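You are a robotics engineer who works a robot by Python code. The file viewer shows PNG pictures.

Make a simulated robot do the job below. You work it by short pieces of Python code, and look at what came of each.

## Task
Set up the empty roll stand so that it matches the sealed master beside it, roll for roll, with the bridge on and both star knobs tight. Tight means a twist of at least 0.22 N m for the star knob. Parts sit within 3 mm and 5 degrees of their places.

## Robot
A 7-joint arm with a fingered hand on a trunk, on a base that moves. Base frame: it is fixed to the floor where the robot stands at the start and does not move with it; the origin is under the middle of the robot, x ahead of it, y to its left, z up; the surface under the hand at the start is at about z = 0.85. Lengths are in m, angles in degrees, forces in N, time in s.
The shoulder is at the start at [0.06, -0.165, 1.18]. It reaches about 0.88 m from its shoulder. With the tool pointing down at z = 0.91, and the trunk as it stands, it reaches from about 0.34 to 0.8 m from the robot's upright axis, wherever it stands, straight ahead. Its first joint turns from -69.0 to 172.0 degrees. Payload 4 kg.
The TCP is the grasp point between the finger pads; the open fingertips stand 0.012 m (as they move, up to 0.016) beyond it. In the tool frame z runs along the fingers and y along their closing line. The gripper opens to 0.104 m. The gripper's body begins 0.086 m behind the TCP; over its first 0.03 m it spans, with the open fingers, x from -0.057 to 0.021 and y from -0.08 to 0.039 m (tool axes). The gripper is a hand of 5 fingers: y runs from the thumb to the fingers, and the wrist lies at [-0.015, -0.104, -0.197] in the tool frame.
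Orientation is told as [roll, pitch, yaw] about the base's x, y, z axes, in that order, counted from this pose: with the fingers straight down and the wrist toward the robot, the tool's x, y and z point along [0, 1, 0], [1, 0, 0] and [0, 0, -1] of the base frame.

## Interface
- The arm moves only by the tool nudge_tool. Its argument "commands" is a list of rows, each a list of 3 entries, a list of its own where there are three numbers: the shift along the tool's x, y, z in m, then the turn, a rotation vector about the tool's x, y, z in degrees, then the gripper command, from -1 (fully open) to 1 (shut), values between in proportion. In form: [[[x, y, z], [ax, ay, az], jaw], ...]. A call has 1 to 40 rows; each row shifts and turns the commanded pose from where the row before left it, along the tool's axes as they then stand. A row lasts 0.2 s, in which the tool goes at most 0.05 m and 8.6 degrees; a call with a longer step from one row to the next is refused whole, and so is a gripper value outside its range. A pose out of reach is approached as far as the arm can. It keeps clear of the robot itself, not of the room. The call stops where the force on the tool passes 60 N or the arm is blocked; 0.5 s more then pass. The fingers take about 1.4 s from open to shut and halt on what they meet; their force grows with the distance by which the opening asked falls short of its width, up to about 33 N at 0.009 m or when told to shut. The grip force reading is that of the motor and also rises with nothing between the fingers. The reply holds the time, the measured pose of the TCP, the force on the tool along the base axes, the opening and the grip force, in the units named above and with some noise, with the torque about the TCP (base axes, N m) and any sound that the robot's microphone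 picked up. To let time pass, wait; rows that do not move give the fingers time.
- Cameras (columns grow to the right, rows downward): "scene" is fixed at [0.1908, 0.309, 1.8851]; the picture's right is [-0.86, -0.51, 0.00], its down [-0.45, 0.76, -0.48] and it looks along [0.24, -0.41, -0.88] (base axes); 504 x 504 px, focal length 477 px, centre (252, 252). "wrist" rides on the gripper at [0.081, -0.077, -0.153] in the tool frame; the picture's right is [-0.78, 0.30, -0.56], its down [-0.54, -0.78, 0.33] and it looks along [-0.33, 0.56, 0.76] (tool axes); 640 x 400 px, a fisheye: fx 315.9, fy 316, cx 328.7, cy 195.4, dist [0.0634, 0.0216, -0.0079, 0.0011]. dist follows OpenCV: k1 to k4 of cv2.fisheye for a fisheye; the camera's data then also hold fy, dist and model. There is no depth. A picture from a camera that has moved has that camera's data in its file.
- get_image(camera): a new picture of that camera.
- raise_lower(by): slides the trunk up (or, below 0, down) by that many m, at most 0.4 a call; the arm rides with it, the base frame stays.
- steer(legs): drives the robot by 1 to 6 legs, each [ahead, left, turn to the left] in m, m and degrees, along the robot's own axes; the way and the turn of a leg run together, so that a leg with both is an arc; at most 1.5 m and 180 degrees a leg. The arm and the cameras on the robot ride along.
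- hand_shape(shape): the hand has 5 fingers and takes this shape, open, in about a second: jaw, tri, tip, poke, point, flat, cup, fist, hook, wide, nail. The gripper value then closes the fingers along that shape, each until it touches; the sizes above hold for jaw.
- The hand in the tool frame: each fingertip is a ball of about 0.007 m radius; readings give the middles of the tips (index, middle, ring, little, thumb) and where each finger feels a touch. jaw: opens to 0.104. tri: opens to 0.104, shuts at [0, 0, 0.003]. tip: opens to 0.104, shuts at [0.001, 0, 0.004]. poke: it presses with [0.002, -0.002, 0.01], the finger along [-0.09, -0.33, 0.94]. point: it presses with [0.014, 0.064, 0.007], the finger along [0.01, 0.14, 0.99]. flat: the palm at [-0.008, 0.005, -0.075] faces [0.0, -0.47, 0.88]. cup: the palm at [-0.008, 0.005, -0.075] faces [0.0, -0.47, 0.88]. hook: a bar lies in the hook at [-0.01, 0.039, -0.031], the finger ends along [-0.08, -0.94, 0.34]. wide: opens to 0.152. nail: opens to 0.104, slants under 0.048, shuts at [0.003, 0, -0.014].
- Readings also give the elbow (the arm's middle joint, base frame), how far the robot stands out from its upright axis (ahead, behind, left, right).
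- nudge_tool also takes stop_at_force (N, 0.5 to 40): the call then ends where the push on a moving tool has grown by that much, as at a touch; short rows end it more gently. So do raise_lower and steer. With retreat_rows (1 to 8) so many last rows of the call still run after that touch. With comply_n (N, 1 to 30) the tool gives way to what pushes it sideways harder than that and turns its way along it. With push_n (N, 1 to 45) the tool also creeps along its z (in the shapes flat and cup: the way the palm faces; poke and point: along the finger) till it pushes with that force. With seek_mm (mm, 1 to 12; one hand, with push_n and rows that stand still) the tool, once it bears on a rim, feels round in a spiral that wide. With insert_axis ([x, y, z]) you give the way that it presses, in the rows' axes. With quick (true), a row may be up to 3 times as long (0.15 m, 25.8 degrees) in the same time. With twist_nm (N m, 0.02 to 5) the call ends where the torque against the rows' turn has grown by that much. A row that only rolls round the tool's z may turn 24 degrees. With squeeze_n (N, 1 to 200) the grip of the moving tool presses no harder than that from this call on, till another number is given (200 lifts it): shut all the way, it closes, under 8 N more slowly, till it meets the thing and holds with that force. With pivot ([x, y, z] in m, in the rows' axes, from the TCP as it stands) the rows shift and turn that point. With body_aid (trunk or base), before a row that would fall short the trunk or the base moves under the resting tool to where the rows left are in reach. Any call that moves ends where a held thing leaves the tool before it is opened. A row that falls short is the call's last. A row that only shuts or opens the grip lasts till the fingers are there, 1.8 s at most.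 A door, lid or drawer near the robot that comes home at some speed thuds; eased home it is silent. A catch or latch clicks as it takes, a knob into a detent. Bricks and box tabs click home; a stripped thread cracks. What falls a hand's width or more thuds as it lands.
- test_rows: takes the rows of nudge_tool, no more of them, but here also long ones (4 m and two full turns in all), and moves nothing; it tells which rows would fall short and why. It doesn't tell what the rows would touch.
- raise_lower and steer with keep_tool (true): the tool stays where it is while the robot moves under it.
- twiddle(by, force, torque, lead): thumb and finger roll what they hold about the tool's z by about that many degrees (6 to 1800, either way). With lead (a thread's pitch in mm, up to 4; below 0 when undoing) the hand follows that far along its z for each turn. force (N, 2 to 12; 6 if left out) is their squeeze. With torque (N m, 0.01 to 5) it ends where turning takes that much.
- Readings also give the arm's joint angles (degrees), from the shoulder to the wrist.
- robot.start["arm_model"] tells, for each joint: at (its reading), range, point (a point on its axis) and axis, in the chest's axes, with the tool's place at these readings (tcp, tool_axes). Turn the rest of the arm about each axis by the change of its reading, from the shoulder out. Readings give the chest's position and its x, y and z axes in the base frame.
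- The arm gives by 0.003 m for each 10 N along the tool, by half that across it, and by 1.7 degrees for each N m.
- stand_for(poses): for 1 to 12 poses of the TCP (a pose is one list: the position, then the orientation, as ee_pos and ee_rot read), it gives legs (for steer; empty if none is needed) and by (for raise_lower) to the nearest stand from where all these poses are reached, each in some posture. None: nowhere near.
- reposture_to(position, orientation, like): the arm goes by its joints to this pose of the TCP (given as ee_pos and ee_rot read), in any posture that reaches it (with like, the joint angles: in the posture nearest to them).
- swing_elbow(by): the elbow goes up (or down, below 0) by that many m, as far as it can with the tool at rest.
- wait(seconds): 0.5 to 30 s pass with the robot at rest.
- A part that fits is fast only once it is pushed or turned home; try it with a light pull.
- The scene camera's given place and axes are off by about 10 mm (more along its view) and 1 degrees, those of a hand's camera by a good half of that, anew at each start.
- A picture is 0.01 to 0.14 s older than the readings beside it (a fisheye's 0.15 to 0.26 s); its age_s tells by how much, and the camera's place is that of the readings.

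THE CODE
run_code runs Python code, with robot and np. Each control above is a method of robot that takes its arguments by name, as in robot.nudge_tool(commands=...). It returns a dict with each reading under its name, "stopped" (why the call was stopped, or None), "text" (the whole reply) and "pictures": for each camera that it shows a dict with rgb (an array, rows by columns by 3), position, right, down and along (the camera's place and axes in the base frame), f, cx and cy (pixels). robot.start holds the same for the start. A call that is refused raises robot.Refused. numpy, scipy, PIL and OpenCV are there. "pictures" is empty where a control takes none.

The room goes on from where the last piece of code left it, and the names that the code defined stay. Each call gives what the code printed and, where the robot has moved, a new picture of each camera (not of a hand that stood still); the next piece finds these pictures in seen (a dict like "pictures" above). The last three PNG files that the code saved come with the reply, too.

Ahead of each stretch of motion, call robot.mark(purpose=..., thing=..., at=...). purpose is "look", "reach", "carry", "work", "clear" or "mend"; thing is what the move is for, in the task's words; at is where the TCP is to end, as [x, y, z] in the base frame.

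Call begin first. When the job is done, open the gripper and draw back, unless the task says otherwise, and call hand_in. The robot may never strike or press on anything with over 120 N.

Request:
begin()

```text
The code runs in /workdir/runs/start0.
clock: 0.0
ee_pos: [0.4979, -0.1554, 1.2374]
ee_rot: [0.1, 0.1, 0.1]
wrist_force: [0.6, -0.5, -0.4]
wrist_torque: [0.02, 0.0, -0.03]
gripper_width: 0.1034
grasp_force: 0.0
shape: jaw
fingertips: [[0.0059, 0.0575, 0.0034], [-0.0114, 0.0585, 0.0039], [-0.0281, 0.0586, -0.0003], [-0.0423, 0.0578, -0.0195], [-0.0005, -0.0584, 0.0019]]
joint angles: [95.7, 43.6, -47.5, 108.4, -106.6, 114.6, -127.3]
elbow: [0.3162, -0.389, 1.2193]
trunk travel left (down, up): [-0.675, 0.235]
robot x, y, heading: [0.002, 0.002, -0.1]
stands out: [0.575, 0.24, 0.24, 0.472]
chest position: [0.0023, -0.0035, 1.1808]
chest axes: [[1.0, 0.0, -0.0025], [0.0, 1.0, 0.0027], [0.0025, -0.0027, 1.0]]
at 0 s; pictures: scene, wrist
```

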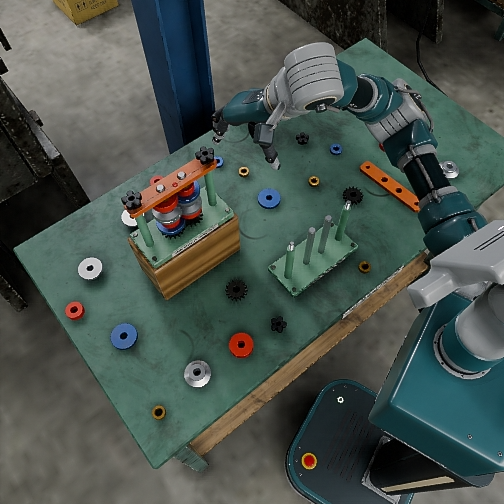

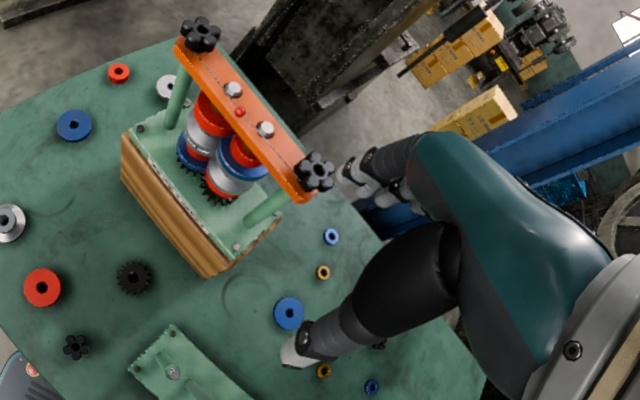

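```python
import numpy as np, cv2, os
from PIL import Image
print(os.getcwd())
st=robot.start
print(st.keys())
for k,v in st.items():
    if k not in('pictures','text'): print(k,v)
for c,p in st['pictures'].items():
    print(c,{k:(v if k!='rgb' else v.shape) for k,v in p.items()})
def crop(img,x0,y0,x1,y1,s,name):
    im=Image.fromarray(img[y0:y1,x0:x1]).resize(((x1-x0)*s,(y1-y0)*s),Image.BICUBIC); im.save(name)
S0=st['pictures']['scene'];W0=st['pictures']['wrist']
crop(S0['rgb'],0,0,504,504,3,'a.png')
crop(S0['rgb'],110,130,260,310,7,'b.png')
crop(W0['rgb'],100,0,360,290,5,'c.png')
```

```text
/workdir/runs/start0
dict_keys(['stopped', 'text', 'clock', 'ee_pos', 'ee_rot', 'wrist_force', 'wrist_torque', 'gripper_width', 'grasp_force', 'shape', 'fingertips', 'joint angles', 'elbow', 'trunk travel left (down, up)', 'robot x, y, heading', 'stands out', 'chest position', 'chest axes', 'pictures', 'arm_model'])
stopped None
clock 0.0
ee_pos [0.4979, -0.1554, 1.2374]
ee_rot [0.1, 0.1, 0.1]
wrist_force [0.6, -0.5, -0.4]
wrist_torque [0.02, 0.0, -0.03]
gripper_width 0.1034
grasp_force 0.0
shape jaw
fingertips [[0.0059, 0.0575, 0.0034], [-0.0114, 0.0585, 0.0039], [-0.0281, 0.0586, -0.0003], [-0.0423, 0.0578, -0.0195], [-0.0005, -0.0584, 0.0019]]
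joint angles [95.7, 43.6, -47.5, 108.4, -106.6, 114.6, -127.3]
elbow [0.3162, -0.389, 1.2193]
trunk travel left (down, up) [-0.675, 0.235]
robot x, y, heading [0.002, 0.002, -0.1]
stands out [0.575, 0.24, 0.24, 0.472]
chest position [0.0023, -0.0035, 1.1808]
chest axes [[1.0, 0.0, -0.0025], [0.0, 1.0, 0.0027], [0.0025, -0.0027, 1.0]]
arm_model {'at': [95.65, 43.64, -47.49, 108.42, -106.63, 114.55, -127.35], 'range': [[-66.0, 170.0], [-23.0, 147.0], [-147.0, 147.0], [2.0, 144.0], [-164.0, 164.0], [-115.0, 115.0], [-172.0, 172.0]], 'point': [[0.0571, -0.0918, 0.0003], [0.0571, -0.1618, 0.0005], [0.1305, -0.2322, 0.0081], [0.3106, -0.3857, 0.0404], [0.3463, -0.3211, 0.1141], [0.3872, -0.1631, 0.258], [0.4205, -0.1633, 0.2143]], 'axis': [[0.0, -1.0, 0.0027], [0.1009, -0.0027, -0.9949], [0.72, -0.6899, 0.0749], [-0.5383, -0.4871, 0.6877], [0.188, 0.726, 0.6615], [-0.633, 0.6045, -0.4836], [0.6049, -0.0035, -0.7963]], 'slides': [False, False, False, False, False, False, False], 'tcp': [0.4924, -0.1489, 0.0611], 'tool_axes': [[0.0, 1.0, -0.0044], [1.0, 0.0, 0.0039], [0.0039, -0.0044, -1.0]]}
scene {'position': array([0.1908, 0.309 , 1.8851]), 'right': array([-0.8608, -0.5089,  0.    ]), 'down': array([-0.4464,  0.7552, -0.4801]), 'along': array([ 0.2443, -0.4132, -0.8772]), 'f': 477.1, 'cx': 252.0, 'cy': 252.0, 'age_s': 0.033, 'rgb': (504, 504, 3)}
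wrist {'position': array([ 0.4243, -0.0738,  1.3923]), 'right': array([ 0.2968, -0.7759,  0.5565]), 'down': array([-0.777 , -0.5351, -0.3317]), 'along': array([ 0.5552, -0.3339, -0.7617]), 'f': 315.9, 'cx': 328.7, 'cy': 195.4, 'fy': 316.0, 'dist': array([ 0.0634,  0.0216, -0.0079,  0.0011]), 'model': 'fisheye', 'age_s': 0.208, 'rgb': (400, 640, 3)}
at 0 s; pictures: a.png, b.png, c.png
```

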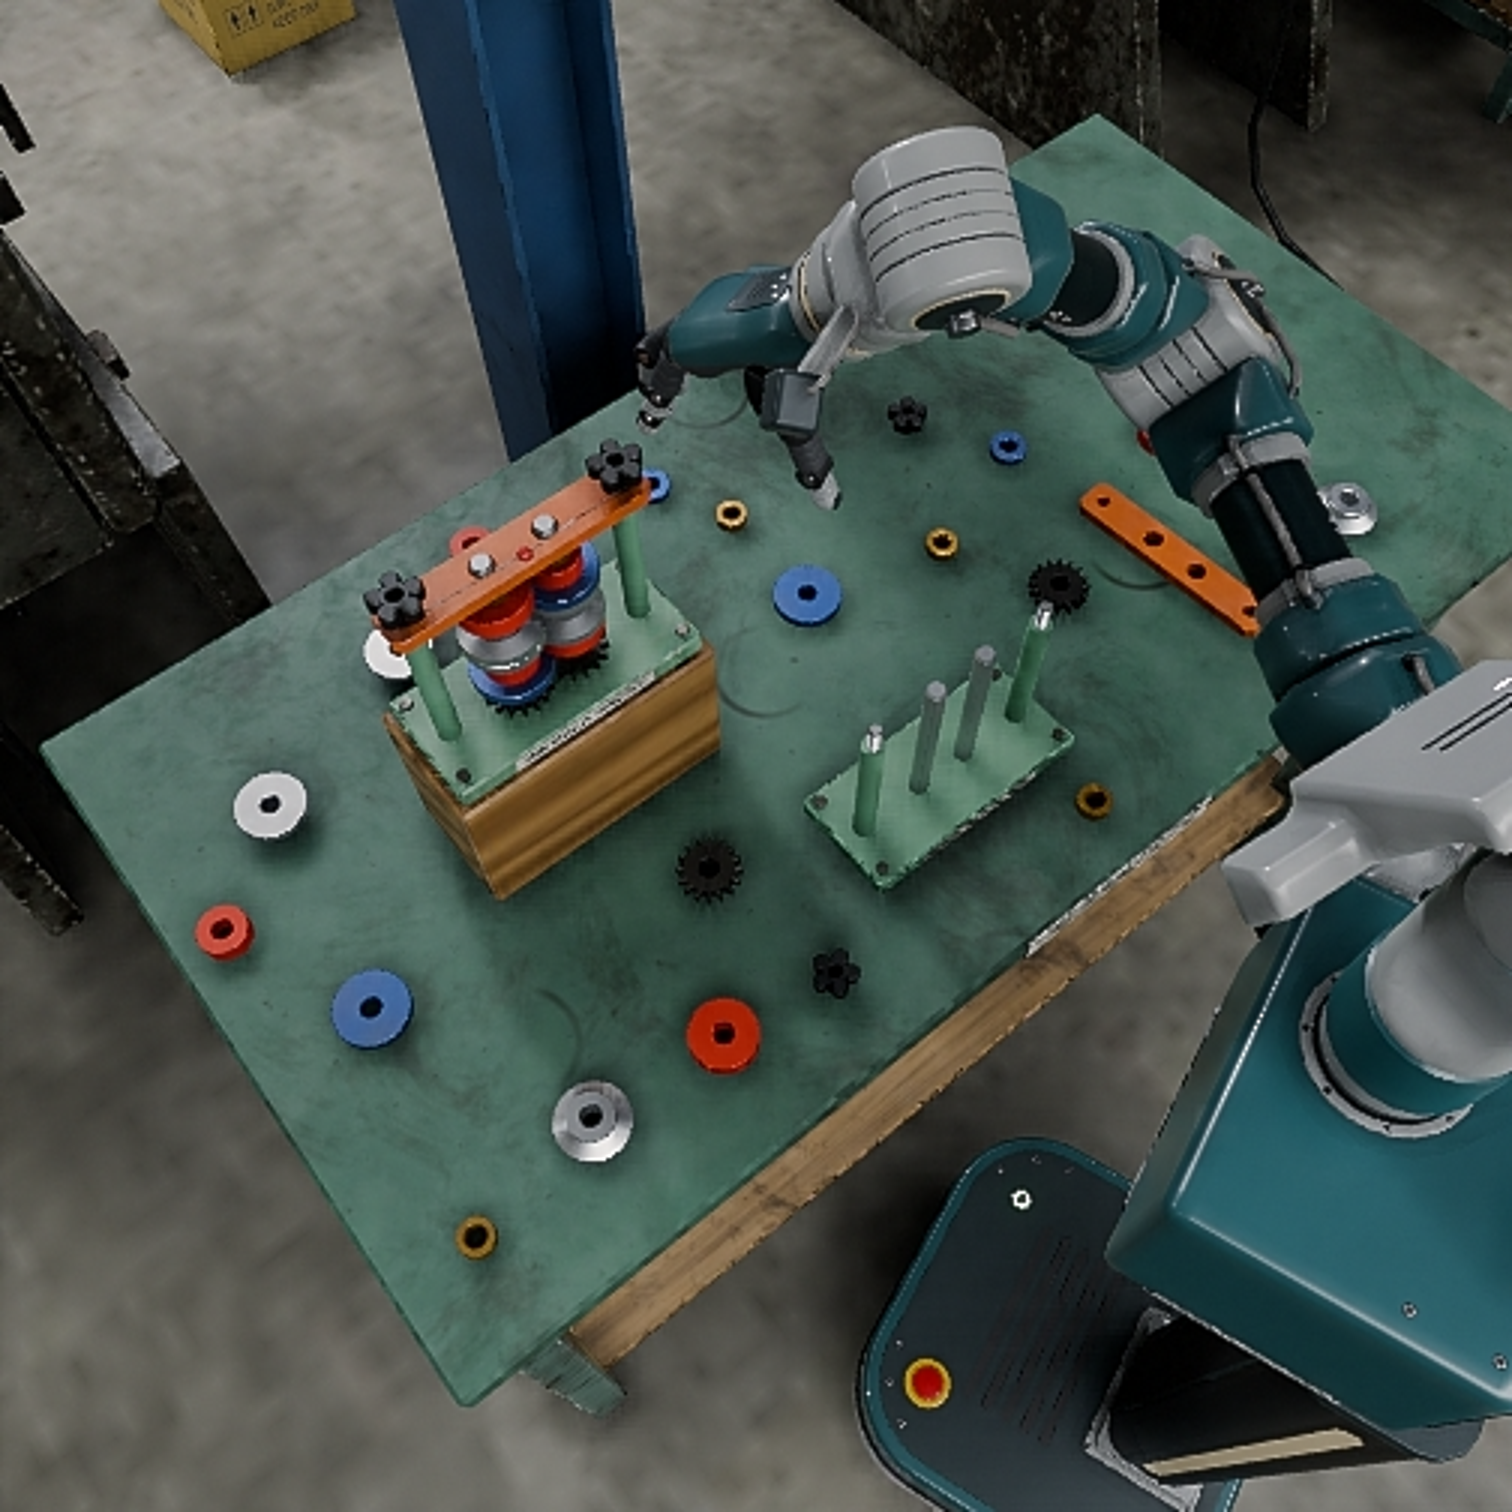

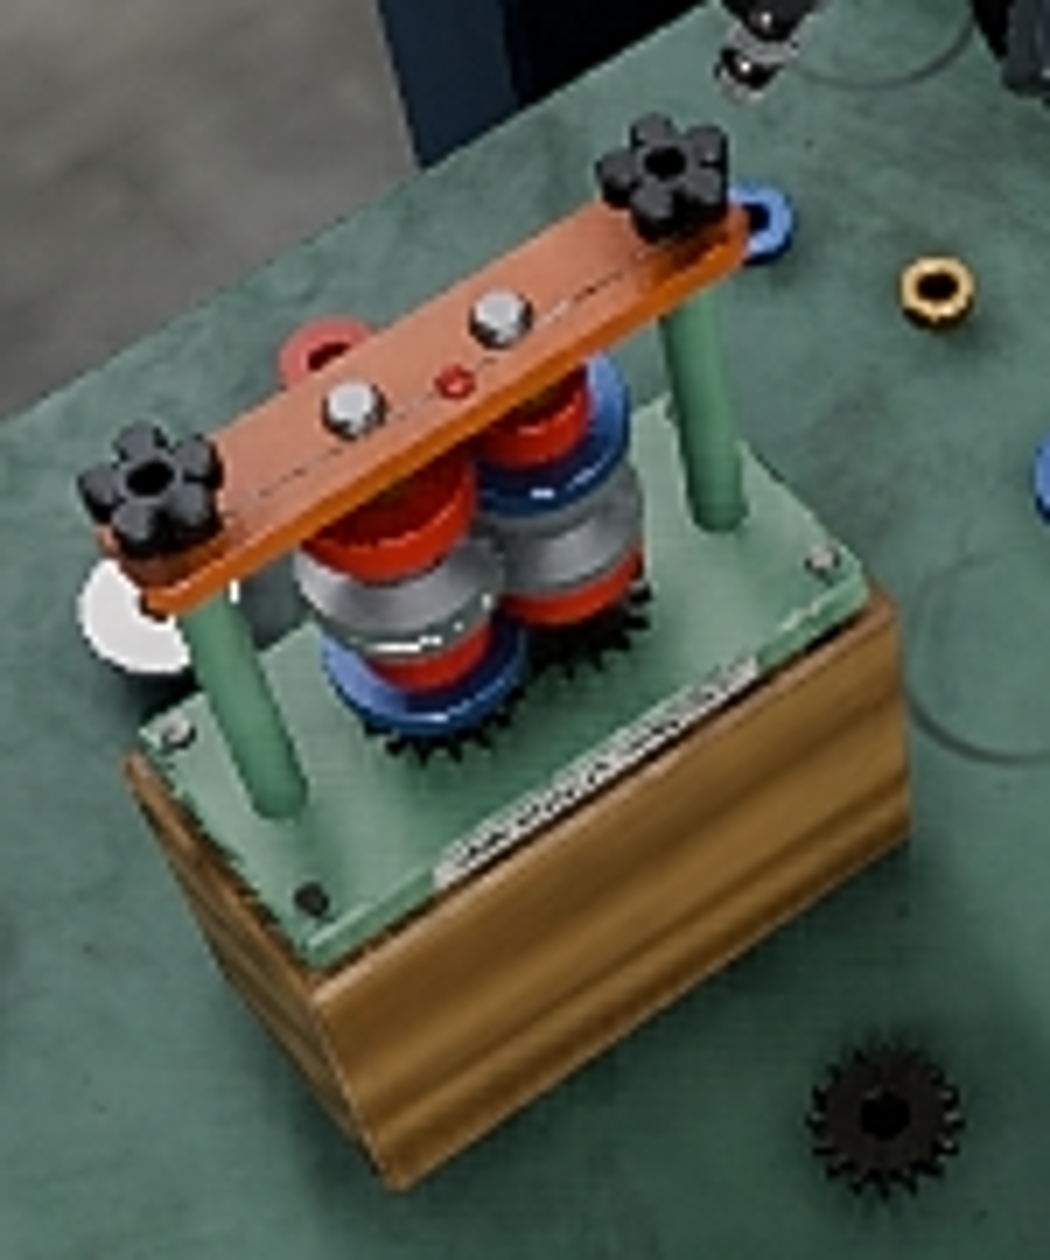

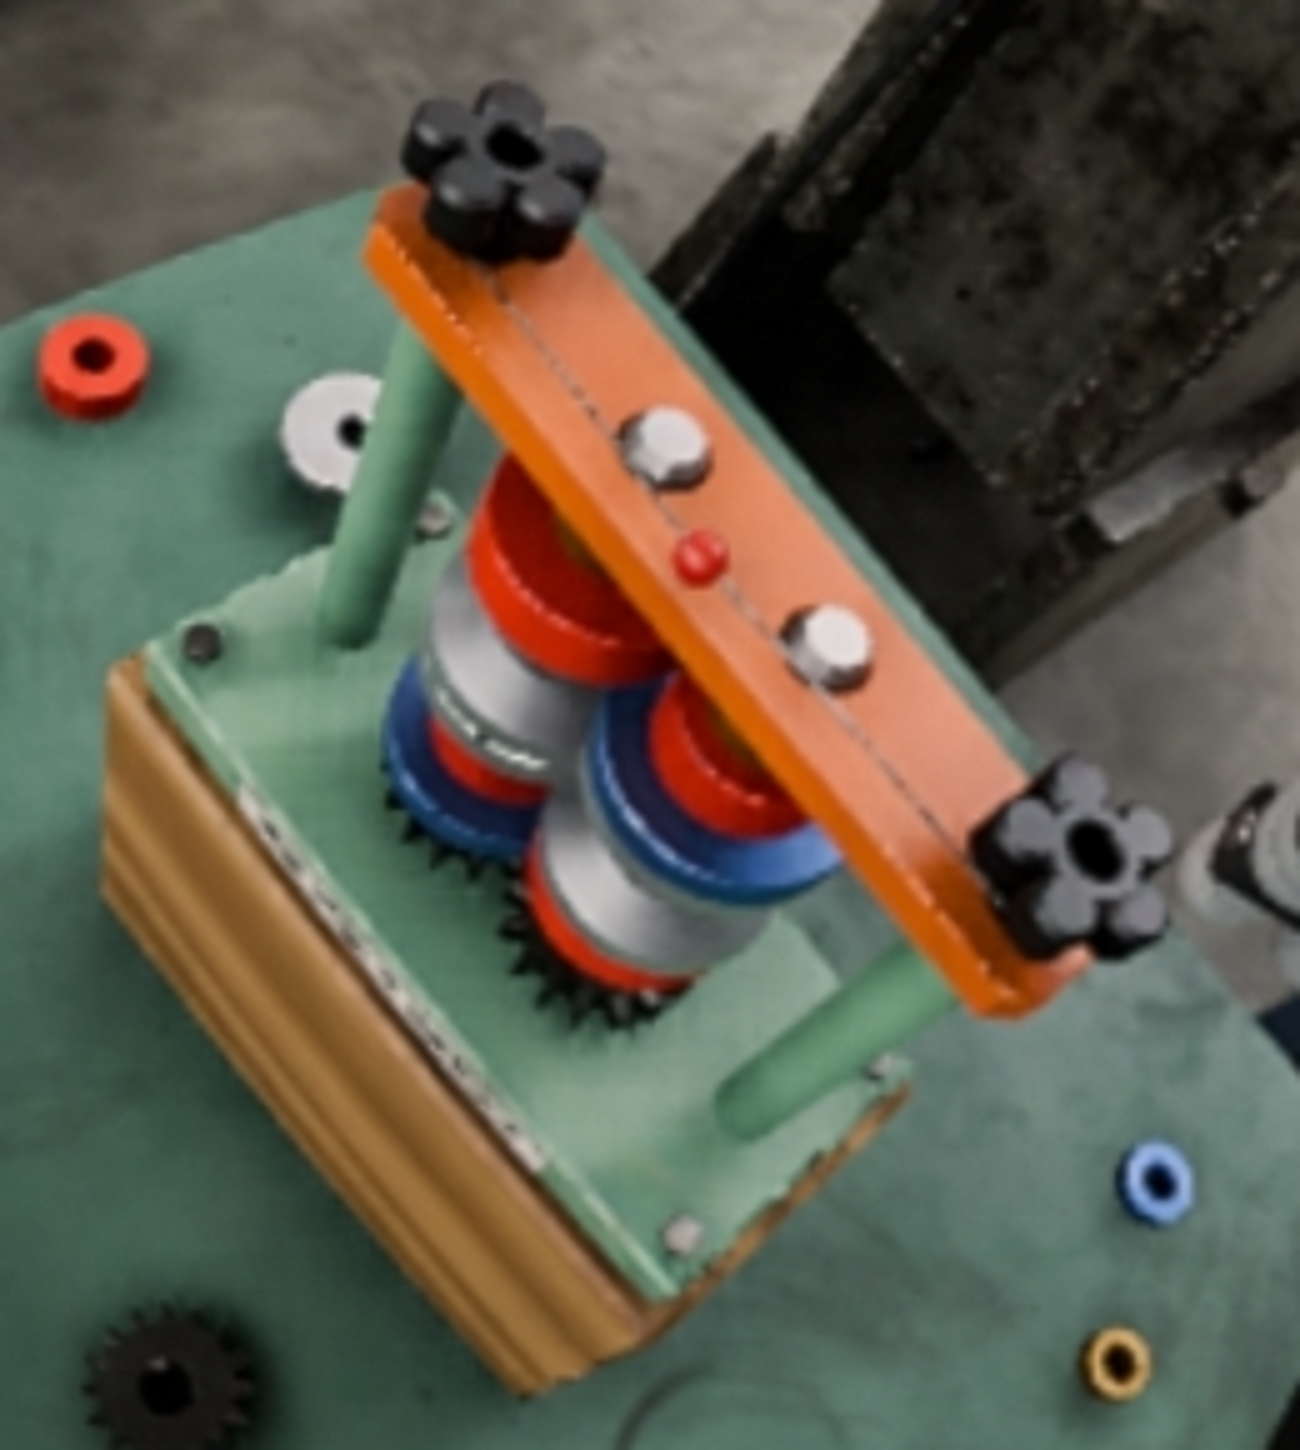

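```python
from scipy.spatial.transform import Rotation as Rot
def avg(cam,n=8):
    ims=[];p=None
    for i in range(n):
        r=robot.get_image(camera=cam); p=r['pictures'][cam]; ims.append(p['rgb'].astype(np.float32))
    p=dict(p); p['rgbf']=np.mean(ims,0); p['rgb']=np.clip(p['rgbf']+.5,0,255).astype(np.uint8); p['r']={k:v for k,v in r.items() if k!='pictures'}
    return p
def camR(p): return np.array([p['right'],p['down'],p['along']]).T
def ray(p,uv):
    uv=np.atleast_2d(np.array(uv,float))
    if p.get('model')=='fisheye':
        x=(uv[:,0]-p['cx'])/p['f']; y=(uv[:,1]-p['cy'])/p['fy']
        td=np.hypot(x,y); t=td.copy(); k=p['dist']
        for i in range(20):
            f=t*(1+k[0]*t**2+k[1]*t**4+k[2]*t**6+k[3]*t**8)-td
            t-=f/(1+3*k[0]*t**2+5*k[1]*t**4+7*k[2]*t**6+9*k[3]*t**8)
        s=np.sin(t)/np.maximum(td,1e-9)
        d=np.stack([x*s,y*s,np.cos(t)],1)
    else:
        d=np.stack([(uv[:,0]-p['cx'])/p['f'],(uv[:,1]-p['cy'])/p['f'],np.ones(len(uv))],1)
        d/=np.linalg.norm(d,axis=1)[:,None]
    return d@camR(p).T
def proj(p,X):
    X=np.atleast_2d(np.array(X,float)); c=(X-p['position'])@camR(p)
    if p.get('model')=='fisheye':
        r=np.hypot(c[:,0],c[:,1]); t=np.arctan2(r,c[:,2]); k=p['dist']
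        td=t*(1+k[0]*t**2+k[1]*t**4+k[2]*t**6+k[3]*t**8)
        s=td/np.maximum(r,1e-12)
        return np.stack([p['cx']+p['f']*c[:,0]*s,p['cy']+p['fy']*c[:,1]*s],1)
    return np.stack([p['cx']+p['f']*c[:,0]/c[:,2],p['cy']+p['f']*c[:,1]/c[:,2]],1)
def onz(p,uv,z):
    d=ray(p,uv); t=(z-p['position'][2])/d[:,2]; return p['position']+d*t[:,None]
def tri(obs):
    A=np.zeros((3,3));b=np.zeros(3)
    for p,uv in obs:
        d=ray(p,uv)[0];M=np.eye(3)-np.outer(d,d);A+=M;b+=M@p['position']
    X=np.linalg.solve(A,b)
    return X,[np.round(proj(p,X)[0]-uv,1) for p,uv in obs]
np.set_printoptions(precision=4,suppress=True,linewidth=160)
S0=avg('scene',10);W0=avg('wrist',10)
print(S0['r']['clock'],W0['r']['clock'],W0['position'],W0['along'])
pts={'white1':(270,803),'redS1':(222,930),'blueL1':(371,1007),'steel1':(591,1116),'brass1':(476,1237),'redL1':(723,1033),'knob1':(835,970),'gear1':(709,868),'blueL2':(807,593),'brass2':(731,513),'brass3':(941,542),'blueS1':(655,485),'blueS2':(1008,446),'knob2':(907,412),'gear2':(1058,583),'brass4':(1094,799),'steel2':(1350,497),'br1':(1103,501),'br2':(1153,539),'br3':(1197,571),'br4':(1250,611),'redhid':(1150,438),'white2':(397,655),'redS2':(472,545),'postL':(865,830),'shL':(920,789),'shR':(966,755),'postR':(1016,716)}
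for k,v in pts.items():
    print(k,onz(S0,(np.array(v)+.5)/3-.5,0.862)[0])
for k,v in {'c1':(42,748),'c2':(465,1405),'c3':(1100,114)}.items(): print(k,onz(S0,(np.array(v)+.5)/3-.5,0.85)[0])
crop(S0['rgb'],250,110,480,310,6,'a.png')
crop(S0['rgb'],50,240,300,430,6,'b.png')
crop(W0['rgb'],0,0,640,400,2,'c.png')
```

```text
Traceback (most recent call last):
  File "code2", line 42, in <module>
    print(S0['r']['clock'],W0['r']['clock'],W0['position'],W0['along'])
          ~~~~~~~^^^^^^^^^
KeyError: 'clock'
at 0 s; pictures: none, as the robot has not moved
```

```python
print(W0['r'],W0['position'],W0['along'])
pts={'white1':(270,803),'redS1':(222,930),'blueL1':(371,1007),'steel1':(591,1116),'brass1':(476,1237),'redL1':(723,1033),'knob1':(835,970),'gear1':(709,868),'blueL2':(807,593),'brass2':(731,513),'brass3':(941,542),'blueS1':(655,485),'blueS2':(1008,446),'knob2':(907,412),'gear2':(1058,583),'brass4':(1094,799),'steel2':(1350,497),'br1':(1103,501),'br2':(1153,539),'br3':(1197,571),'br4':(1250,611),'redhid':(1150,438),'white2':(397,655),'redS2':(472,545),'postL':(865,830),'shL':(920,789),'shR':(966,755),'postR':(1016,716)}
for k,v in pts.items():
    print(k,onz(S0,(np.array(v)+.5)/3-.5,0.862)[0])
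for k,v in {'c1':(42,748),'c2':(465,1405),'c3':(1100,114)}.items(): print(k,onz(S0,(np.array(v)+.5)/3-.5,0.85)[0])
crop(S0['rgb'],250,110,480,310,6,'a.png')
crop(S0['rgb'],50,240,300,430,6,'b.png')
crop(W0['rgb'],0,0,640,400,2,'c.png')
```

```text
{'stopped': None, 'text': 'taken', 'taken': ''} [ 0.4243 -0.0738  1.3923] [ 0.5552 -0.3339 -0.7617]
white1 [0.7901 0.0617 0.862 ]
redS1 [0.751  0.1649 0.862 ]
blueL1 [0.615  0.1557 0.862 ]
steel1 [0.4289 0.14   0.862 ]
brass1 [0.4506 0.2498 0.862 ]
redL1 [0.3793 0.0395 0.862 ]
knob1 [ 0.332  -0.0453  0.862 ]
gear1 [ 0.4577 -0.0687  0.862 ]
blueL2 [ 0.521 -0.335  0.862]
brass2 [ 0.6231 -0.3762  0.862 ]
brass3 [ 0.4458 -0.4434  0.862 ]
blueS1 [ 0.6991 -0.3685  0.862 ]
blueS2 [ 0.4428 -0.5733  0.862 ]
knob2 [ 0.5424 -0.5624  0.862 ]
gear2 [ 0.3377 -0.4557  0.862 ]
brass4 [ 0.2235 -0.2774  0.862 ]
steel2 [ 0.1503 -0.6769  0.862 ]
br1 [ 0.3408 -0.5589  0.862 ]
br2 [ 0.2851 -0.5423  0.862 ]
br3 [ 0.2381 -0.5295  0.862 ]
br4 [ 0.1826 -0.5131  0.862 ]
redhid [ 0.3335 -0.6491  0.862 ]
white2 [ 0.7887 -0.1025  0.862 ]
redS2 [ 0.8023 -0.2288  0.862 ]
postL [ 0.3685 -0.1597  0.862 ]
shL [ 0.3478 -0.2144  0.862 ]
shR [ 0.33   -0.2613  0.862 ]
postR [ 0.3109 -0.3153  0.862 ]
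c1 [0.9926 0.1151 0.85  ]
c2 [0.3968 0.3398 0.85  ]
c3 [ 0.5641 -1.0592  0.85  ]
at 0 s; pictures: a.png, b.png, c.png
```

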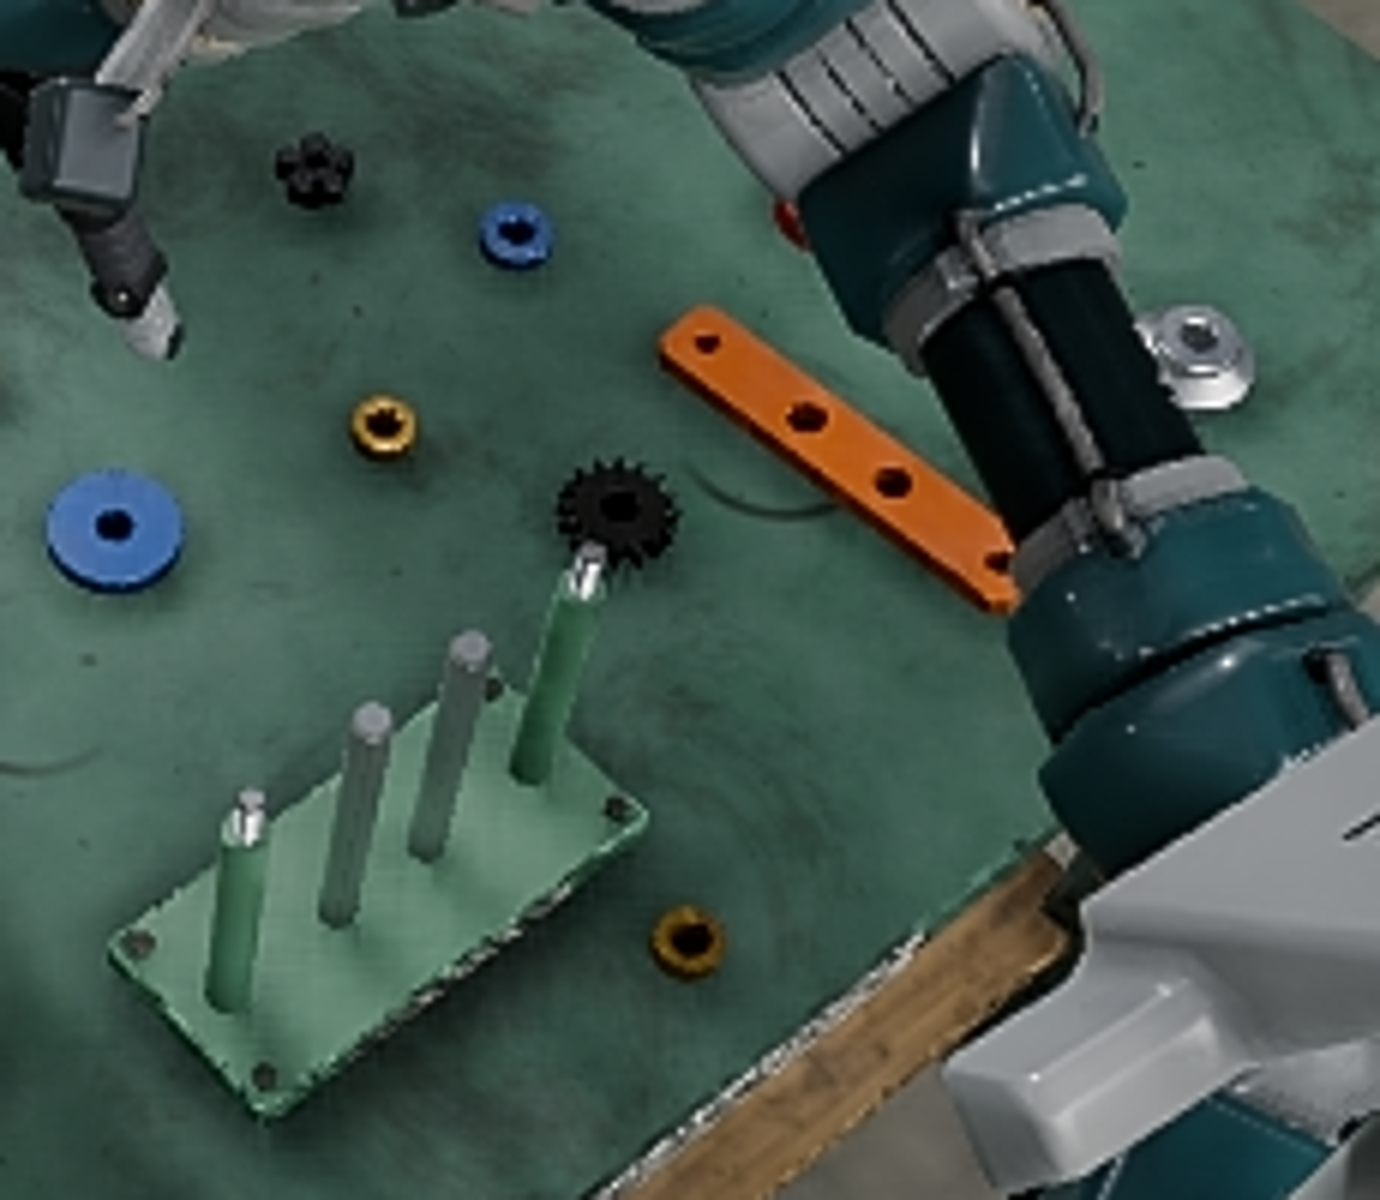

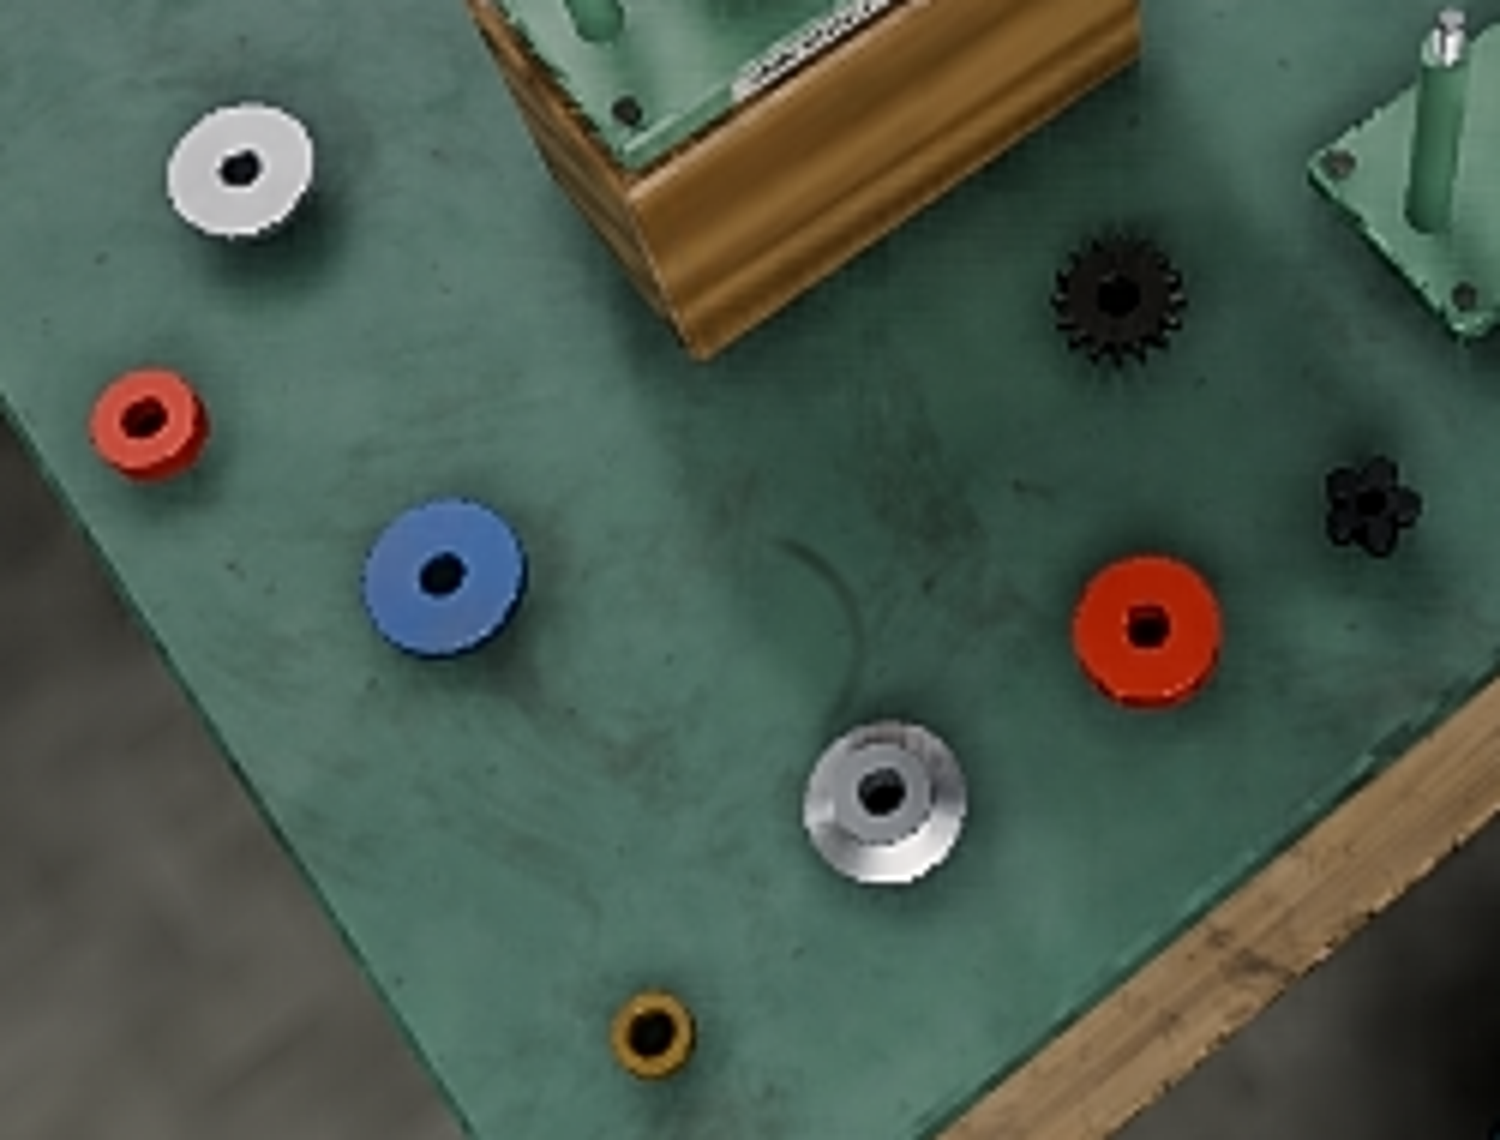

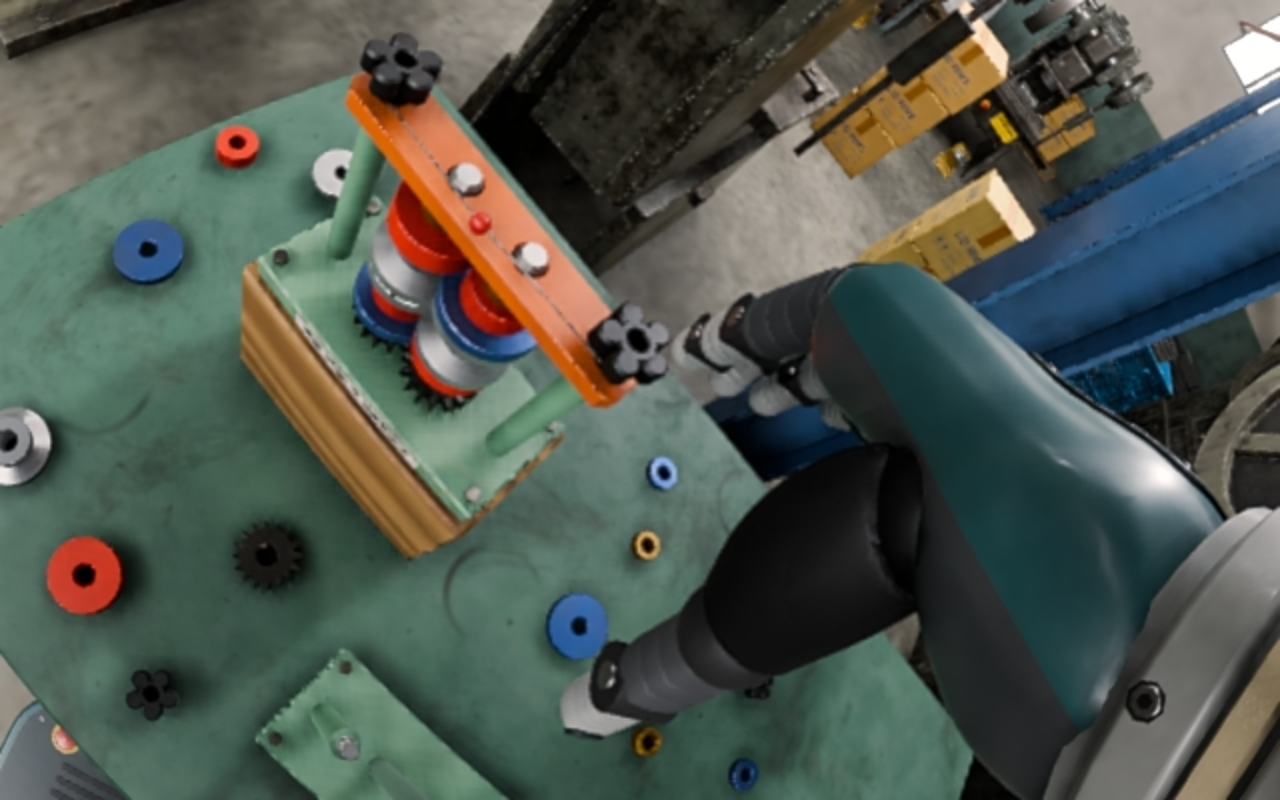

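```python
def fs(p,x0,y0,s): return np.array([x0+(p[0]+.5)/s-.5,y0+(p[1]+.5)/s-.5])
sb=lambda p:fs(p,110,130,7); wc=lambda p:fs(p,100,0,5); s3=lambda p:fs(p,0,0,3); w2=lambda p:fs(p,0,0,2); sa=lambda p:fs(p,250,110,6); sl=lambda p:fs(p,50,240,6)
pairs={'knobL':(sb((150,478)),wc((512,143))),'knobR':(sb((665,163)),wc((1095,850))),'shL':(sb((353,404)),wc((668,438))),'shR':(sb((501,313)),wc((833,640))),
'scrFL':(sb((311,899)),wc((201,641))),'scrFR':(sb((822,559)),wc((683,1236))),'scrBL':(sb((177,735)),wc((432,517))),
'blkFL_bot':(sb((398,1190)),wc((103,885))),'blkFR_bot':(sb((908,832)),wc((525,1397))),
'gear1':(sl((1118,294)),w2((266,554))),'redL1':(sl((1147,626)),w2((84,575))),'blueL1':(sl((441,574)),w2((147,248))),'redS1':(sl((143,417)),w2((236,143))),'white1':(sl((239,168)),w2((340,172))),'knob1':(sl((1371,501)),w2((151,692))),'steel1':(sl((881,792)),w2((7,440))),'blueL2':(sa((113,524)),w2((579,625))),'brass2':(sb((936,286)),w2((647,545))),'blueS2':(sa((516,231)),w2((743,774))),'brass3':(sa((383,425)),w2((648,741))),
'e_scrBL':(sa((137,943)),w2((345,665))),'e_scrFL':(sa((264,1076)),w2((276,738))),'e_postLtop':(sa((250,800)),w2((346,746)))}
for k,(a,b) in pairs.items():
    print(k,*tri([(S0,a),(W0,b)]))
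```

```text
knobL [0.6165 0.0027 1.2101] [array([-1.1, -2.3]), array([-4.7,  2.7])]
knobR [ 0.5438 -0.1247  1.2408] [array([-0.3, -1.8]), array([-4.7,  1.5])]
shL [ 0.5932 -0.0468  1.1994] [array([-1.2, -2.4]), array([-5.1,  3.1])]
shR [ 0.5729 -0.0854  1.2071] [array([-1. , -2.4]), array([-5.3,  3. ])]
scrFL [0.5893 0.0262 1.0554] [array([-2.8, -2.5]), array([-4.2,  5.1])]
scrFR [ 0.5244 -0.1368  1.0669] [array([-4.3, -2.4]), array([-3.8,  8.6])]
scrBL [0.6499 0.0037 1.0619] [array([-2. , -2.6]), array([-4. ,  3.5])]
blkFL_bot [0.5792 0.0455 0.8979] [array([-3.7, -2.2]), array([-3.1,  5.5])]
blkFR_bot [ 0.5116 -0.1514  0.887 ] [array([-4.7, -1.3]), array([-1.4,  7.4])]
gear1 [ 0.4613 -0.0551  0.892 ] [array([-4.8, -1. ]), array([-1.3,  7.6])]
redL1 [0.3838 0.0492 0.8854] [array([-4.4, -0.5]), array([-0.8,  7. ])]
blueL1 [0.6081 0.1611 0.9   ] [array([-3., -2.]), array([-2.7,  4. ])]
redS1 [0.7311 0.1699 0.9116] [array([-1.7, -1.7]), array([-2.1,  2.1])]
white1 [0.7565 0.0767 0.9287] [array([-1.4, -1.7]), array([-2.1,  1.8])]
knob1 [ 0.3379 -0.032   0.8832] [array([-4.9,  0.3]), array([0.6, 7.9])]
steel1 [0.4302 0.1479 0.8955] [array([-4.1, -1.1]), array([-1.8,  6.1])]
blueL2 [ 0.5206 -0.3012  0.9074] [array([-5.7, -0.5]), array([0.3, 8.6])]
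brass2 [ 0.5455 -0.2384  1.0749] [array([-3.7, -3.6]), array([-5.5,  7.6])]
blueS2 [ 0.4807 -0.6959  0.7107] [array([-1.2,  1.8]), array([2.3, 1. ])]
brass3 [ 0.4712 -0.4941  0.7758] [array([-3.3,  2.4]), array([3.6, 3.8])]
e_scrBL [ 0.4178 -0.146   0.8856] [array([-5. ,  0.1]), array([0.7, 8. ])]
e_scrFL [ 0.3482 -0.1253  0.8738] [array([-4.7,  0.7]), array([1.5, 7.4])]
e_postLtop [ 0.3792 -0.1478  1.0254] [array([-5.3,  1.2]), array([ 3. , 10.3])]
at 0 s; pictures: none, as the robot has not moved
```

```python
from scipy.optimize import least_squares
R0=np.array([[0,1,0],[1,0,0],[0,0,-1.]]).T
def Rof(rpy): return Rot.from_euler('xyz',rpy,degrees=True).as_matrix()@R0
def rpyof(R): return Rot.from_matrix(R@R0.T).as_euler('xyz',degrees=True)
def corr(p,d):
    q=dict(p); R=camR(p); U,_,Vt=np.linalg.svd(R); R=U@Vt
    q['position']=p['position']+R@d[3:6]; R2=R@Rot.from_rotvec(d[:3]).as_matrix()
    q['right'],q['down'],q['along']=R2.T; return q
zg={'knobL':'kn','knobR':'kn','shL':'sh','shR':'sh','scrFL':'sc','scrFR':'sc','scrBL':'sc','blkFL_bot':0,'blkFR_bot':0,'gear1':.012,'redL1':.014,'blueL1':.010,'redS1':.014,'white1':.018,'knob1':.02,'steel1':.018,'blueL2':.010,'brass2':.012,'blueS2':.010,'brass3':.012,'e_scrBL':.014,'e_scrFL':.014}
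names=list(pairs)
X0=np.array([tri([(S0,pairs[k][0]),(W0,pairs[k][1])])[0] for k in names])
def res(x):
    s=corr(S0,x[:6]);w=corr(W0,x[6:12]);X=x[16:].reshape(-1,3);r=[]
    zz={'kn':x[12],'sh':x[13],'sc':x[14]}
    for k,P in zip(names,X):
        r+=list((proj(s,P)[0]-pairs[k][0])/.4)+list((proj(w,P)[0]-pairs[k][1])/.4)
        if k in zg:
            g=zg[k]; r.append((P[2]-zz[g])/.0005 if isinstance(g,str) else (P[2]-x[15]-g)/.003)
    r+=list(x[:3]/.012)+list(x[3:6]/.01)+list(x[6:9]/.007)+list(x[9:12]/.004)+[(x[15]-.85)/.005]
    return np.array(r)
sol=least_squares(res,np.r_[np.zeros(12),1.15,1.14,1.0,.85,X0.ravel()])
x=sol.x;print(sol.cost,np.degrees(x[:3]),x[3:6],np.degrees(x[6:9]),x[9:12],x[12:16])
for k,P in zip(names,x[16:].reshape(-1,3)): print(k,P)
dS=x[:6].copy();dW=x[6:12].copy()
Rt=Rof(st['ee_rot']);print(Rt.T@(W0['position']-st['ee_pos']),Rt.T@camR(W0))
Sc=corr(S0,dS)
for k,v in pts.items(): print(k,onz(Sc,s3(v),0.863)[0])
```

```text
15.310276840677279 [-0.4009 -0.695  -0.728 ] [-0.0062 -0.0059 -0.0074] [-0.3845  0.5191 -0.1753] [-0.0017  0.0019  0.0018] [1.1856 1.1676 1.0215 0.8523]
knobL [0.6432 0.0069 1.1857]
knobR [ 0.5883 -0.149   1.1854]
shL [ 0.6232 -0.0481  1.1677]
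shR [ 0.607  -0.0936  1.1676]
scrFL [0.6117 0.0302 1.0215]
scrFR [ 0.5479 -0.1493  1.0215]
scrBL [0.6816 0.0059 1.0215]
blkFL_bot [0.6008 0.0495 0.8536]
blkFR_bot [ 0.5279 -0.1595  0.8494]
gear1 [ 0.4725 -0.0562  0.8641]
redL1 [0.3906 0.0515 0.8656]
blueL1 [0.6286 0.1718 0.8609]
redS1 [0.7633 0.1833 0.8654]
white1 [0.7979 0.0846 0.8734]
knob1 [ 0.3442 -0.0312  0.8719]
steel1 [0.4385 0.1543 0.87  ]
blueL2 [ 0.5409 -0.322   0.8624]
brass2 [ 0.6426 -0.3605  0.8641]
blueS2 [ 0.4651 -0.5598  0.8619]
brass3 [ 0.4655 -0.4302  0.8637]
e_scrBL [ 0.4263 -0.148   0.8689]
e_scrFL [ 0.355  -0.1247  0.8679]
e_postLtop [ 0.3866 -0.1436  1.0295]
[ 0.082  -0.0737 -0.1546] [[-0.7754 -0.5343 -0.3362]
 [ 0.2945 -0.7774  0.5559]
 [-0.5584  0.3321  0.7601]]
white1 [0.8045 0.0807 0.863 ]
redS1 [0.764  0.1838 0.863 ]
blueL1 [0.6271 0.1721 0.863 ]
steel1 [0.4399 0.1533 0.863 ]
brass1 [0.4601 0.2641 0.863 ]
redL1 [0.3915 0.0514 0.863 ]
knob1 [ 0.3453 -0.0345  0.863 ]
gear1 [ 0.472  -0.0557  0.863 ]
blueL2 [ 0.5394 -0.3209  0.863 ]
brass2 [ 0.6423 -0.3604  0.863 ]
brass3 [ 0.4656 -0.4302  0.863 ]
blueS1 [ 0.7185 -0.3514  0.863 ]
blueS2 [ 0.4645 -0.5596  0.863 ]
knob2 [ 0.5641 -0.547   0.863 ]
gear2 [ 0.3574 -0.4443  0.863 ]
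brass4 [ 0.2401 -0.2685  0.863 ]
steel2 [ 0.1736 -0.6672  0.863 ]
br1 [ 0.3622 -0.5469  0.863 ]
br2 [ 0.3062 -0.5313  0.863 ]
br3 [ 0.2589 -0.5194  0.863 ]
br4 [ 0.203 -0.504  0.863]
redhid [ 0.3563 -0.6366  0.863 ]
white2 [ 0.8051 -0.084   0.863 ]
redS2 [ 0.8204 -0.2102  0.863 ]
postL [ 0.3837 -0.1484  0.863 ]
shL [ 0.3639 -0.2034  0.863 ]
shR [ 0.3467 -0.2505  0.863 ]
postR [ 0.3283 -0.3049  0.863 ]
at 0 s; pictures: none, as the robot has not moved
```

```python
AM=st['arm_model']
def fk(q,chest=None):
    T=np.eye(4);P=[]
    for i in range(7):
        a=np.array(AM['axis'][i],float);a/=np.linalg.norm(a);p=np.array(AM['point'][i])
        P.append(T[:3,:3]@p+T[:3,3])
        R=Rot.from_rotvec(a*np.radians(q[i]-AM['at'][i])).as_matrix();M=np.eye(4);M[:3,:3]=R;M[:3,3]=p-R@p;T=T@M
    tcp=T[:3,:3]@np.array(AM['tcp'])+T[:3,3];Rt=T[:3,:3]@np.array(AM['tool_axes']).T
    c=np.array(st['chest position']) if chest is None else np.array(chest)
    return tcp+c,Rt,np.array(P)+c
print(fk(AM['at']))
cur={k:v for k,v in st.items() if k!='pictures'}
def rows_to(p0,R0_,p1,R1,jaw):
    return [[list(map(float,R0_.T@(np.array(p1)-p0))),list(map(float,Rot.from_matrix(R0_.T@R1).as_rotvec(degrees=True))),jaw]]
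p0=np.array(st['ee_pos']);Rs=Rof(st['ee_rot'])
for nm,P,yaw in [('gear1',(0.472,-0.056,0.865),-20),('gear1',(0.472,-0.056,0.865),20),('shL',(0.364,-0.203,1.04),-20),('shR',(0.347,-0.25,1.04),-20),('postR',(0.328,-0.305,1.07),-20),('white1',(0.798,0.085,0.87),0),('white1',(0.798,0.085,0.87),30),('white2',(0.80,-0.084,0.87),60),('redS2',(0.82,-0.21,0.87),20),('redS1',(0.763,0.183,0.87),20),('steel2',(0.174,-0.667,0.87),-40),('brass4',(0.24,-0.268,0.87),-20),('knob1',(0.344,-0.031,0.87),0)]:
    r=robot.test_rows(commands=rows_to(p0,Rs,P,Rof([0,0,yaw]),-1)); print(nm,yaw,r['text'])
# views
camT_p=Rs.T@(W0['position']-p0);camT_R=Rs.T@camR(W0)
def fakecam(P,R):
    q={k:W0[k] for k in('f','fy','cx','cy','dist','model')};q['position']=np.array(P)+R@camT_p;q['right'],q['down'],q['along']=(R@camT_R).T;return corr(q,dW)
for P,rpy in [((0.472,-0.056,0.87),(0,0,-20)),((0.46,-0.056,0.93),(0,0,-20)),((0.45,-0.056,0.97),(0,0,-20)),((0.45,-0.056,0.97),(0,0,0)),((0.45,-0.056,0.97),(0,0,20)),((0.45,-0.056,1.0),(0,-20,0)),((0.47,-0.056,1.0),(0,-25,10))]:
    c=fakecam(P,Rof(rpy));print(P,rpy,c['position'],np.round(proj(c,[(0.623,-0.048,1.02),(0.623,-0.048,1.16),(0.607,-0.094,1.02),(0.607,-0.094,1.16),(0.472,-0.056,0.863)])).tolist())
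```

```text
(array([ 0.4947, -0.1524,  1.2419]), array([[ 0.    ,  1.    ,  0.0039],
       [ 1.    ,  0.    , -0.0044],
       [-0.0044,  0.0039, -1.    ]]), array([[ 0.0594, -0.0953,  1.1811],
       [ 0.0594, -0.1653,  1.1813],
       [ 0.1328, -0.2357,  1.1889],
       [ 0.3129, -0.3892,  1.2212],
       [ 0.3486, -0.3246,  1.2949],
       [ 0.3895, -0.1666,  1.4388],
       [ 0.4228, -0.1668,  1.3951]]))
gear1 -20 every row is in reach
fingertips at the last pose, as now bent (base frame): [[0.529, -0.07, 0.863], [0.524, -0.086, 0.862], [0.518, -0.102, 0.866], [0.511, -0.115, 0.885], [0.417, -0.035, 0.864]]
gear1 20 every row is in reach
fingertips at the last pose, as now bent (base frame): [[0.525, -0.03, 0.863], [0.531, -0.046, 0.862], [0.537, -0.062, 0.866], [0.54, -0.077, 0.885], [0.417, -0.076, 0.864]]
shL -20 would fall short: row 1 (row 1: joint 4 at its end (1 is at the shoulder); short by 0.044 m and 4.0 degrees; the last pose is in reach with the trunk moved by -0.1 m; with body_aid the robot looks for a place from which the rows are in reach)
fingertips at the last pose, as now bent (base frame): [[0.42, -0.216, 1.038], [0.415, -0.233, 1.037], [0.409, -0.249, 1.041], [0.402, -0.262, 1.06], [0.308, -0.182, 1.039]]
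shR -20 would fall short: row 1 (row 1: joint 4 at its end (1 is at the shoulder); short by 0.056 m and 4.0 degrees; the last pose is in reach with the trunk moved by -0.1 m; with body_aid the robot looks for a place from which the rows are in reach)
fingertips at the last pose, as now bent (base frame): [[0.403, -0.263, 1.038], [0.398, -0.28, 1.037], [0.392, -0.296, 1.041], [0.385, -0.309, 1.06], [0.291, -0.229, 1.039]]
postR -20 would fall short: row 1 (row 1: joint 4 at its end (1 is at the shoulder); short by 0.041 m and 3.0 degrees; the last pose is in reach with the trunk moved by -0.05 m; with body_aid the robot looks for a place from which the rows are in reach)
fingertips at the last pose, as now bent (base frame): [[0.384, -0.318, 1.068], [0.379, -0.335, 1.067], [0.373, -0.35, 1.071], [0.366, -0.364, 1.09], [0.272, -0.284, 1.069]]
white1 0 would fall short: row 1 (row 1: the arm is stretched; short by 0.031 m and 0.0 degrees; no clear posture reaches the last pose from here; it does with the base 0.1 m ahead and 0.0 to the left; with body_aid the robot looks for a place from which the rows are in reach)
fingertips at the last pose, as now bent (base frame): [[0.856, 0.091, 0.868], [0.857, 0.074, 0.867], [0.857, 0.057, 0.871], [0.855, 0.042, 0.89], [0.739, 0.085, 0.869]]
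white1 30 would fall short: row 1 (row 1: joint 7 at its end (1 is at the shoulder); short by 0.058 m and 4.0 degrees; no clear posture reaches the last pose from here; it does with the base 0.1 m ahead and 0.0 to the left; with body_aid the robot looks for a place from which the rows are in reach)
fingertips at the last pose, as now bent (base frame): [[0.846, 0.119, 0.868], [0.855, 0.105, 0.867], [0.864, 0.09, 0.871], [0.869, 0.076, 0.89], [0.747, 0.055, 0.869]]
white2 60 would fall short: row 1 (row 1: joint 7 at its end (1 is at the shoulder); short by 0.215 m and 27.0 degrees; no clear posture reaches the last pose from here; it does with the base 0.1 m ahead and 0.0 to the left; with body_aid the robot looks for a place from which the rows are in reach)
fingertips at the last pose, as now bent (base frame): [[0.824, -0.031, 0.869], [0.839, -0.039, 0.868], [0.854, -0.047, 0.872], [0.866, -0.056, 0.891], [0.771, -0.135, 0.87]]
redS2 20 would fall short: row 1 (row 1: joint 7 at its end (1 is at the shoulder); short by 0.098 m and 4.0 degrees; no clear posture reaches the last pose from here; it does with the base 0.1 m ahead and 0.0 to the left; it does with the tool turned by [-13.0, -27.0, 0.0] degrees about the base axes; with body_aid the robot looks for a place from which the rows are in reach)
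fingertips at the last pose, as now bent (base frame): [[0.872, -0.185, 0.869], [0.879, -0.2, 0.868], [0.885, -0.216, 0.872], [0.888, -0.231, 0.891], [0.764, -0.23, 0.87]]
redS1 20 would fall short: row 1 (row 1: the arm is stretched; short by 0.035 m and 1.0 degrees; no clear posture reaches the last pose from here; it does with the base 0.1 m ahead and 0.0 to the left; with body_aid the robot looks for a place from which the rows are in reach)
fingertips at the last pose, as now bent (base frame): [[0.816, 0.208, 0.868], [0.823, 0.193, 0.867], [0.829, 0.177, 0.871], [0.832, 0.162, 0.89], [0.708, 0.163, 0.869]]
steel2 -40 every row is in reach
fingertips at the last pose, as now bent (base frame): [[0.221, -0.699, 0.869], [0.211, -0.712, 0.868], [0.2, -0.725, 0.872], [0.189, -0.736, 0.891], [0.128, -0.628, 0.869]]
brass4 -20 would fall short: row 1 (row 1: joint 4 at its end (1 is at the shoulder); short by 0.261 m and 11.0 degrees; the last pose is in reach with the trunk moved by 0.15 m; with body_aid the robot looks for a place from which the rows are in reach)
fingertips at the last pose, as now bent (base frame): [[0.296, -0.281, 0.868], [0.291, -0.298, 0.867], [0.286, -0.314, 0.871], [0.278, -0.327, 0.89], [0.184, -0.247, 0.869]]
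knob1 0 would fall short: row 1 (row 1: joint 4 at its end (1 is at the shoulder); short by 0.125 m and 0.0 degrees; another posture of the arm reaches the last pose; with body_aid the robot looks for a place from which the rows are in reach)
fingertips at the last pose, as now bent (base frame): [[0.402, -0.024, 0.868], [0.403, -0.041, 0.867], [0.403, -0.058, 0.871], [0.401, -0.073, 0.89], [0.285, -0.03, 0.869]]
(0.472, -0.056, 0.87) (0, 0, -20) [0.4297 0.0463 1.0217] [[472.0, -86.0], [675.0, -242.0], [525.0, -22.0], [722.0, -155.0], [320.0, 256.0]]
(0.46, -0.056, 0.93) (0, 0, -20) [0.4177 0.0463 1.0817] [[397.0, -27.0], [575.0, -184.0], [447.0, 23.0], [626.0, -109.0], [278.0, 254.0]]
(0.45, -0.056, 0.97) (0, 0, -20) [0.4077 0.0463 1.1217] [[359.0, 5.0], [512.0, -143.0], [405.0, 47.0], [563.0, -77.0], [259.0, 251.0]]
(0.45, -0.056, 0.97) (0, 0, 0) [0.3753 0.0257 1.1217] [[416.0, 49.0], [567.0, -67.0], [451.0, 95.0], [609.0, -4.0], [267.0, 254.0]]
(0.45, -0.056, 0.97) (0, 0, 20) [ 0.3518 -0.0048  1.1217] [[461.0, 100.0], [613.0, 8.0], [486.0, 150.0], [648.0, 70.0], [273.0, 259.0]]
(0.45, -0.056, 1.0) (0, -20, 0) [0.3279 0.0257 1.117 ] [[348.0, 106.0], [454.0, -1.0], [382.0, 141.0], [493.0, 40.0], [235.0, 304.0]]
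(0.47, -0.056, 1.0) (0, -25, 10) [0.326  0.0016 1.1059] [[359.0, 140.0], [465.0, 33.0], [393.0, 177.0], [504.0, 73.0], [226.0, 335.0]]
at 0 s; pictures: scene, wrist
```

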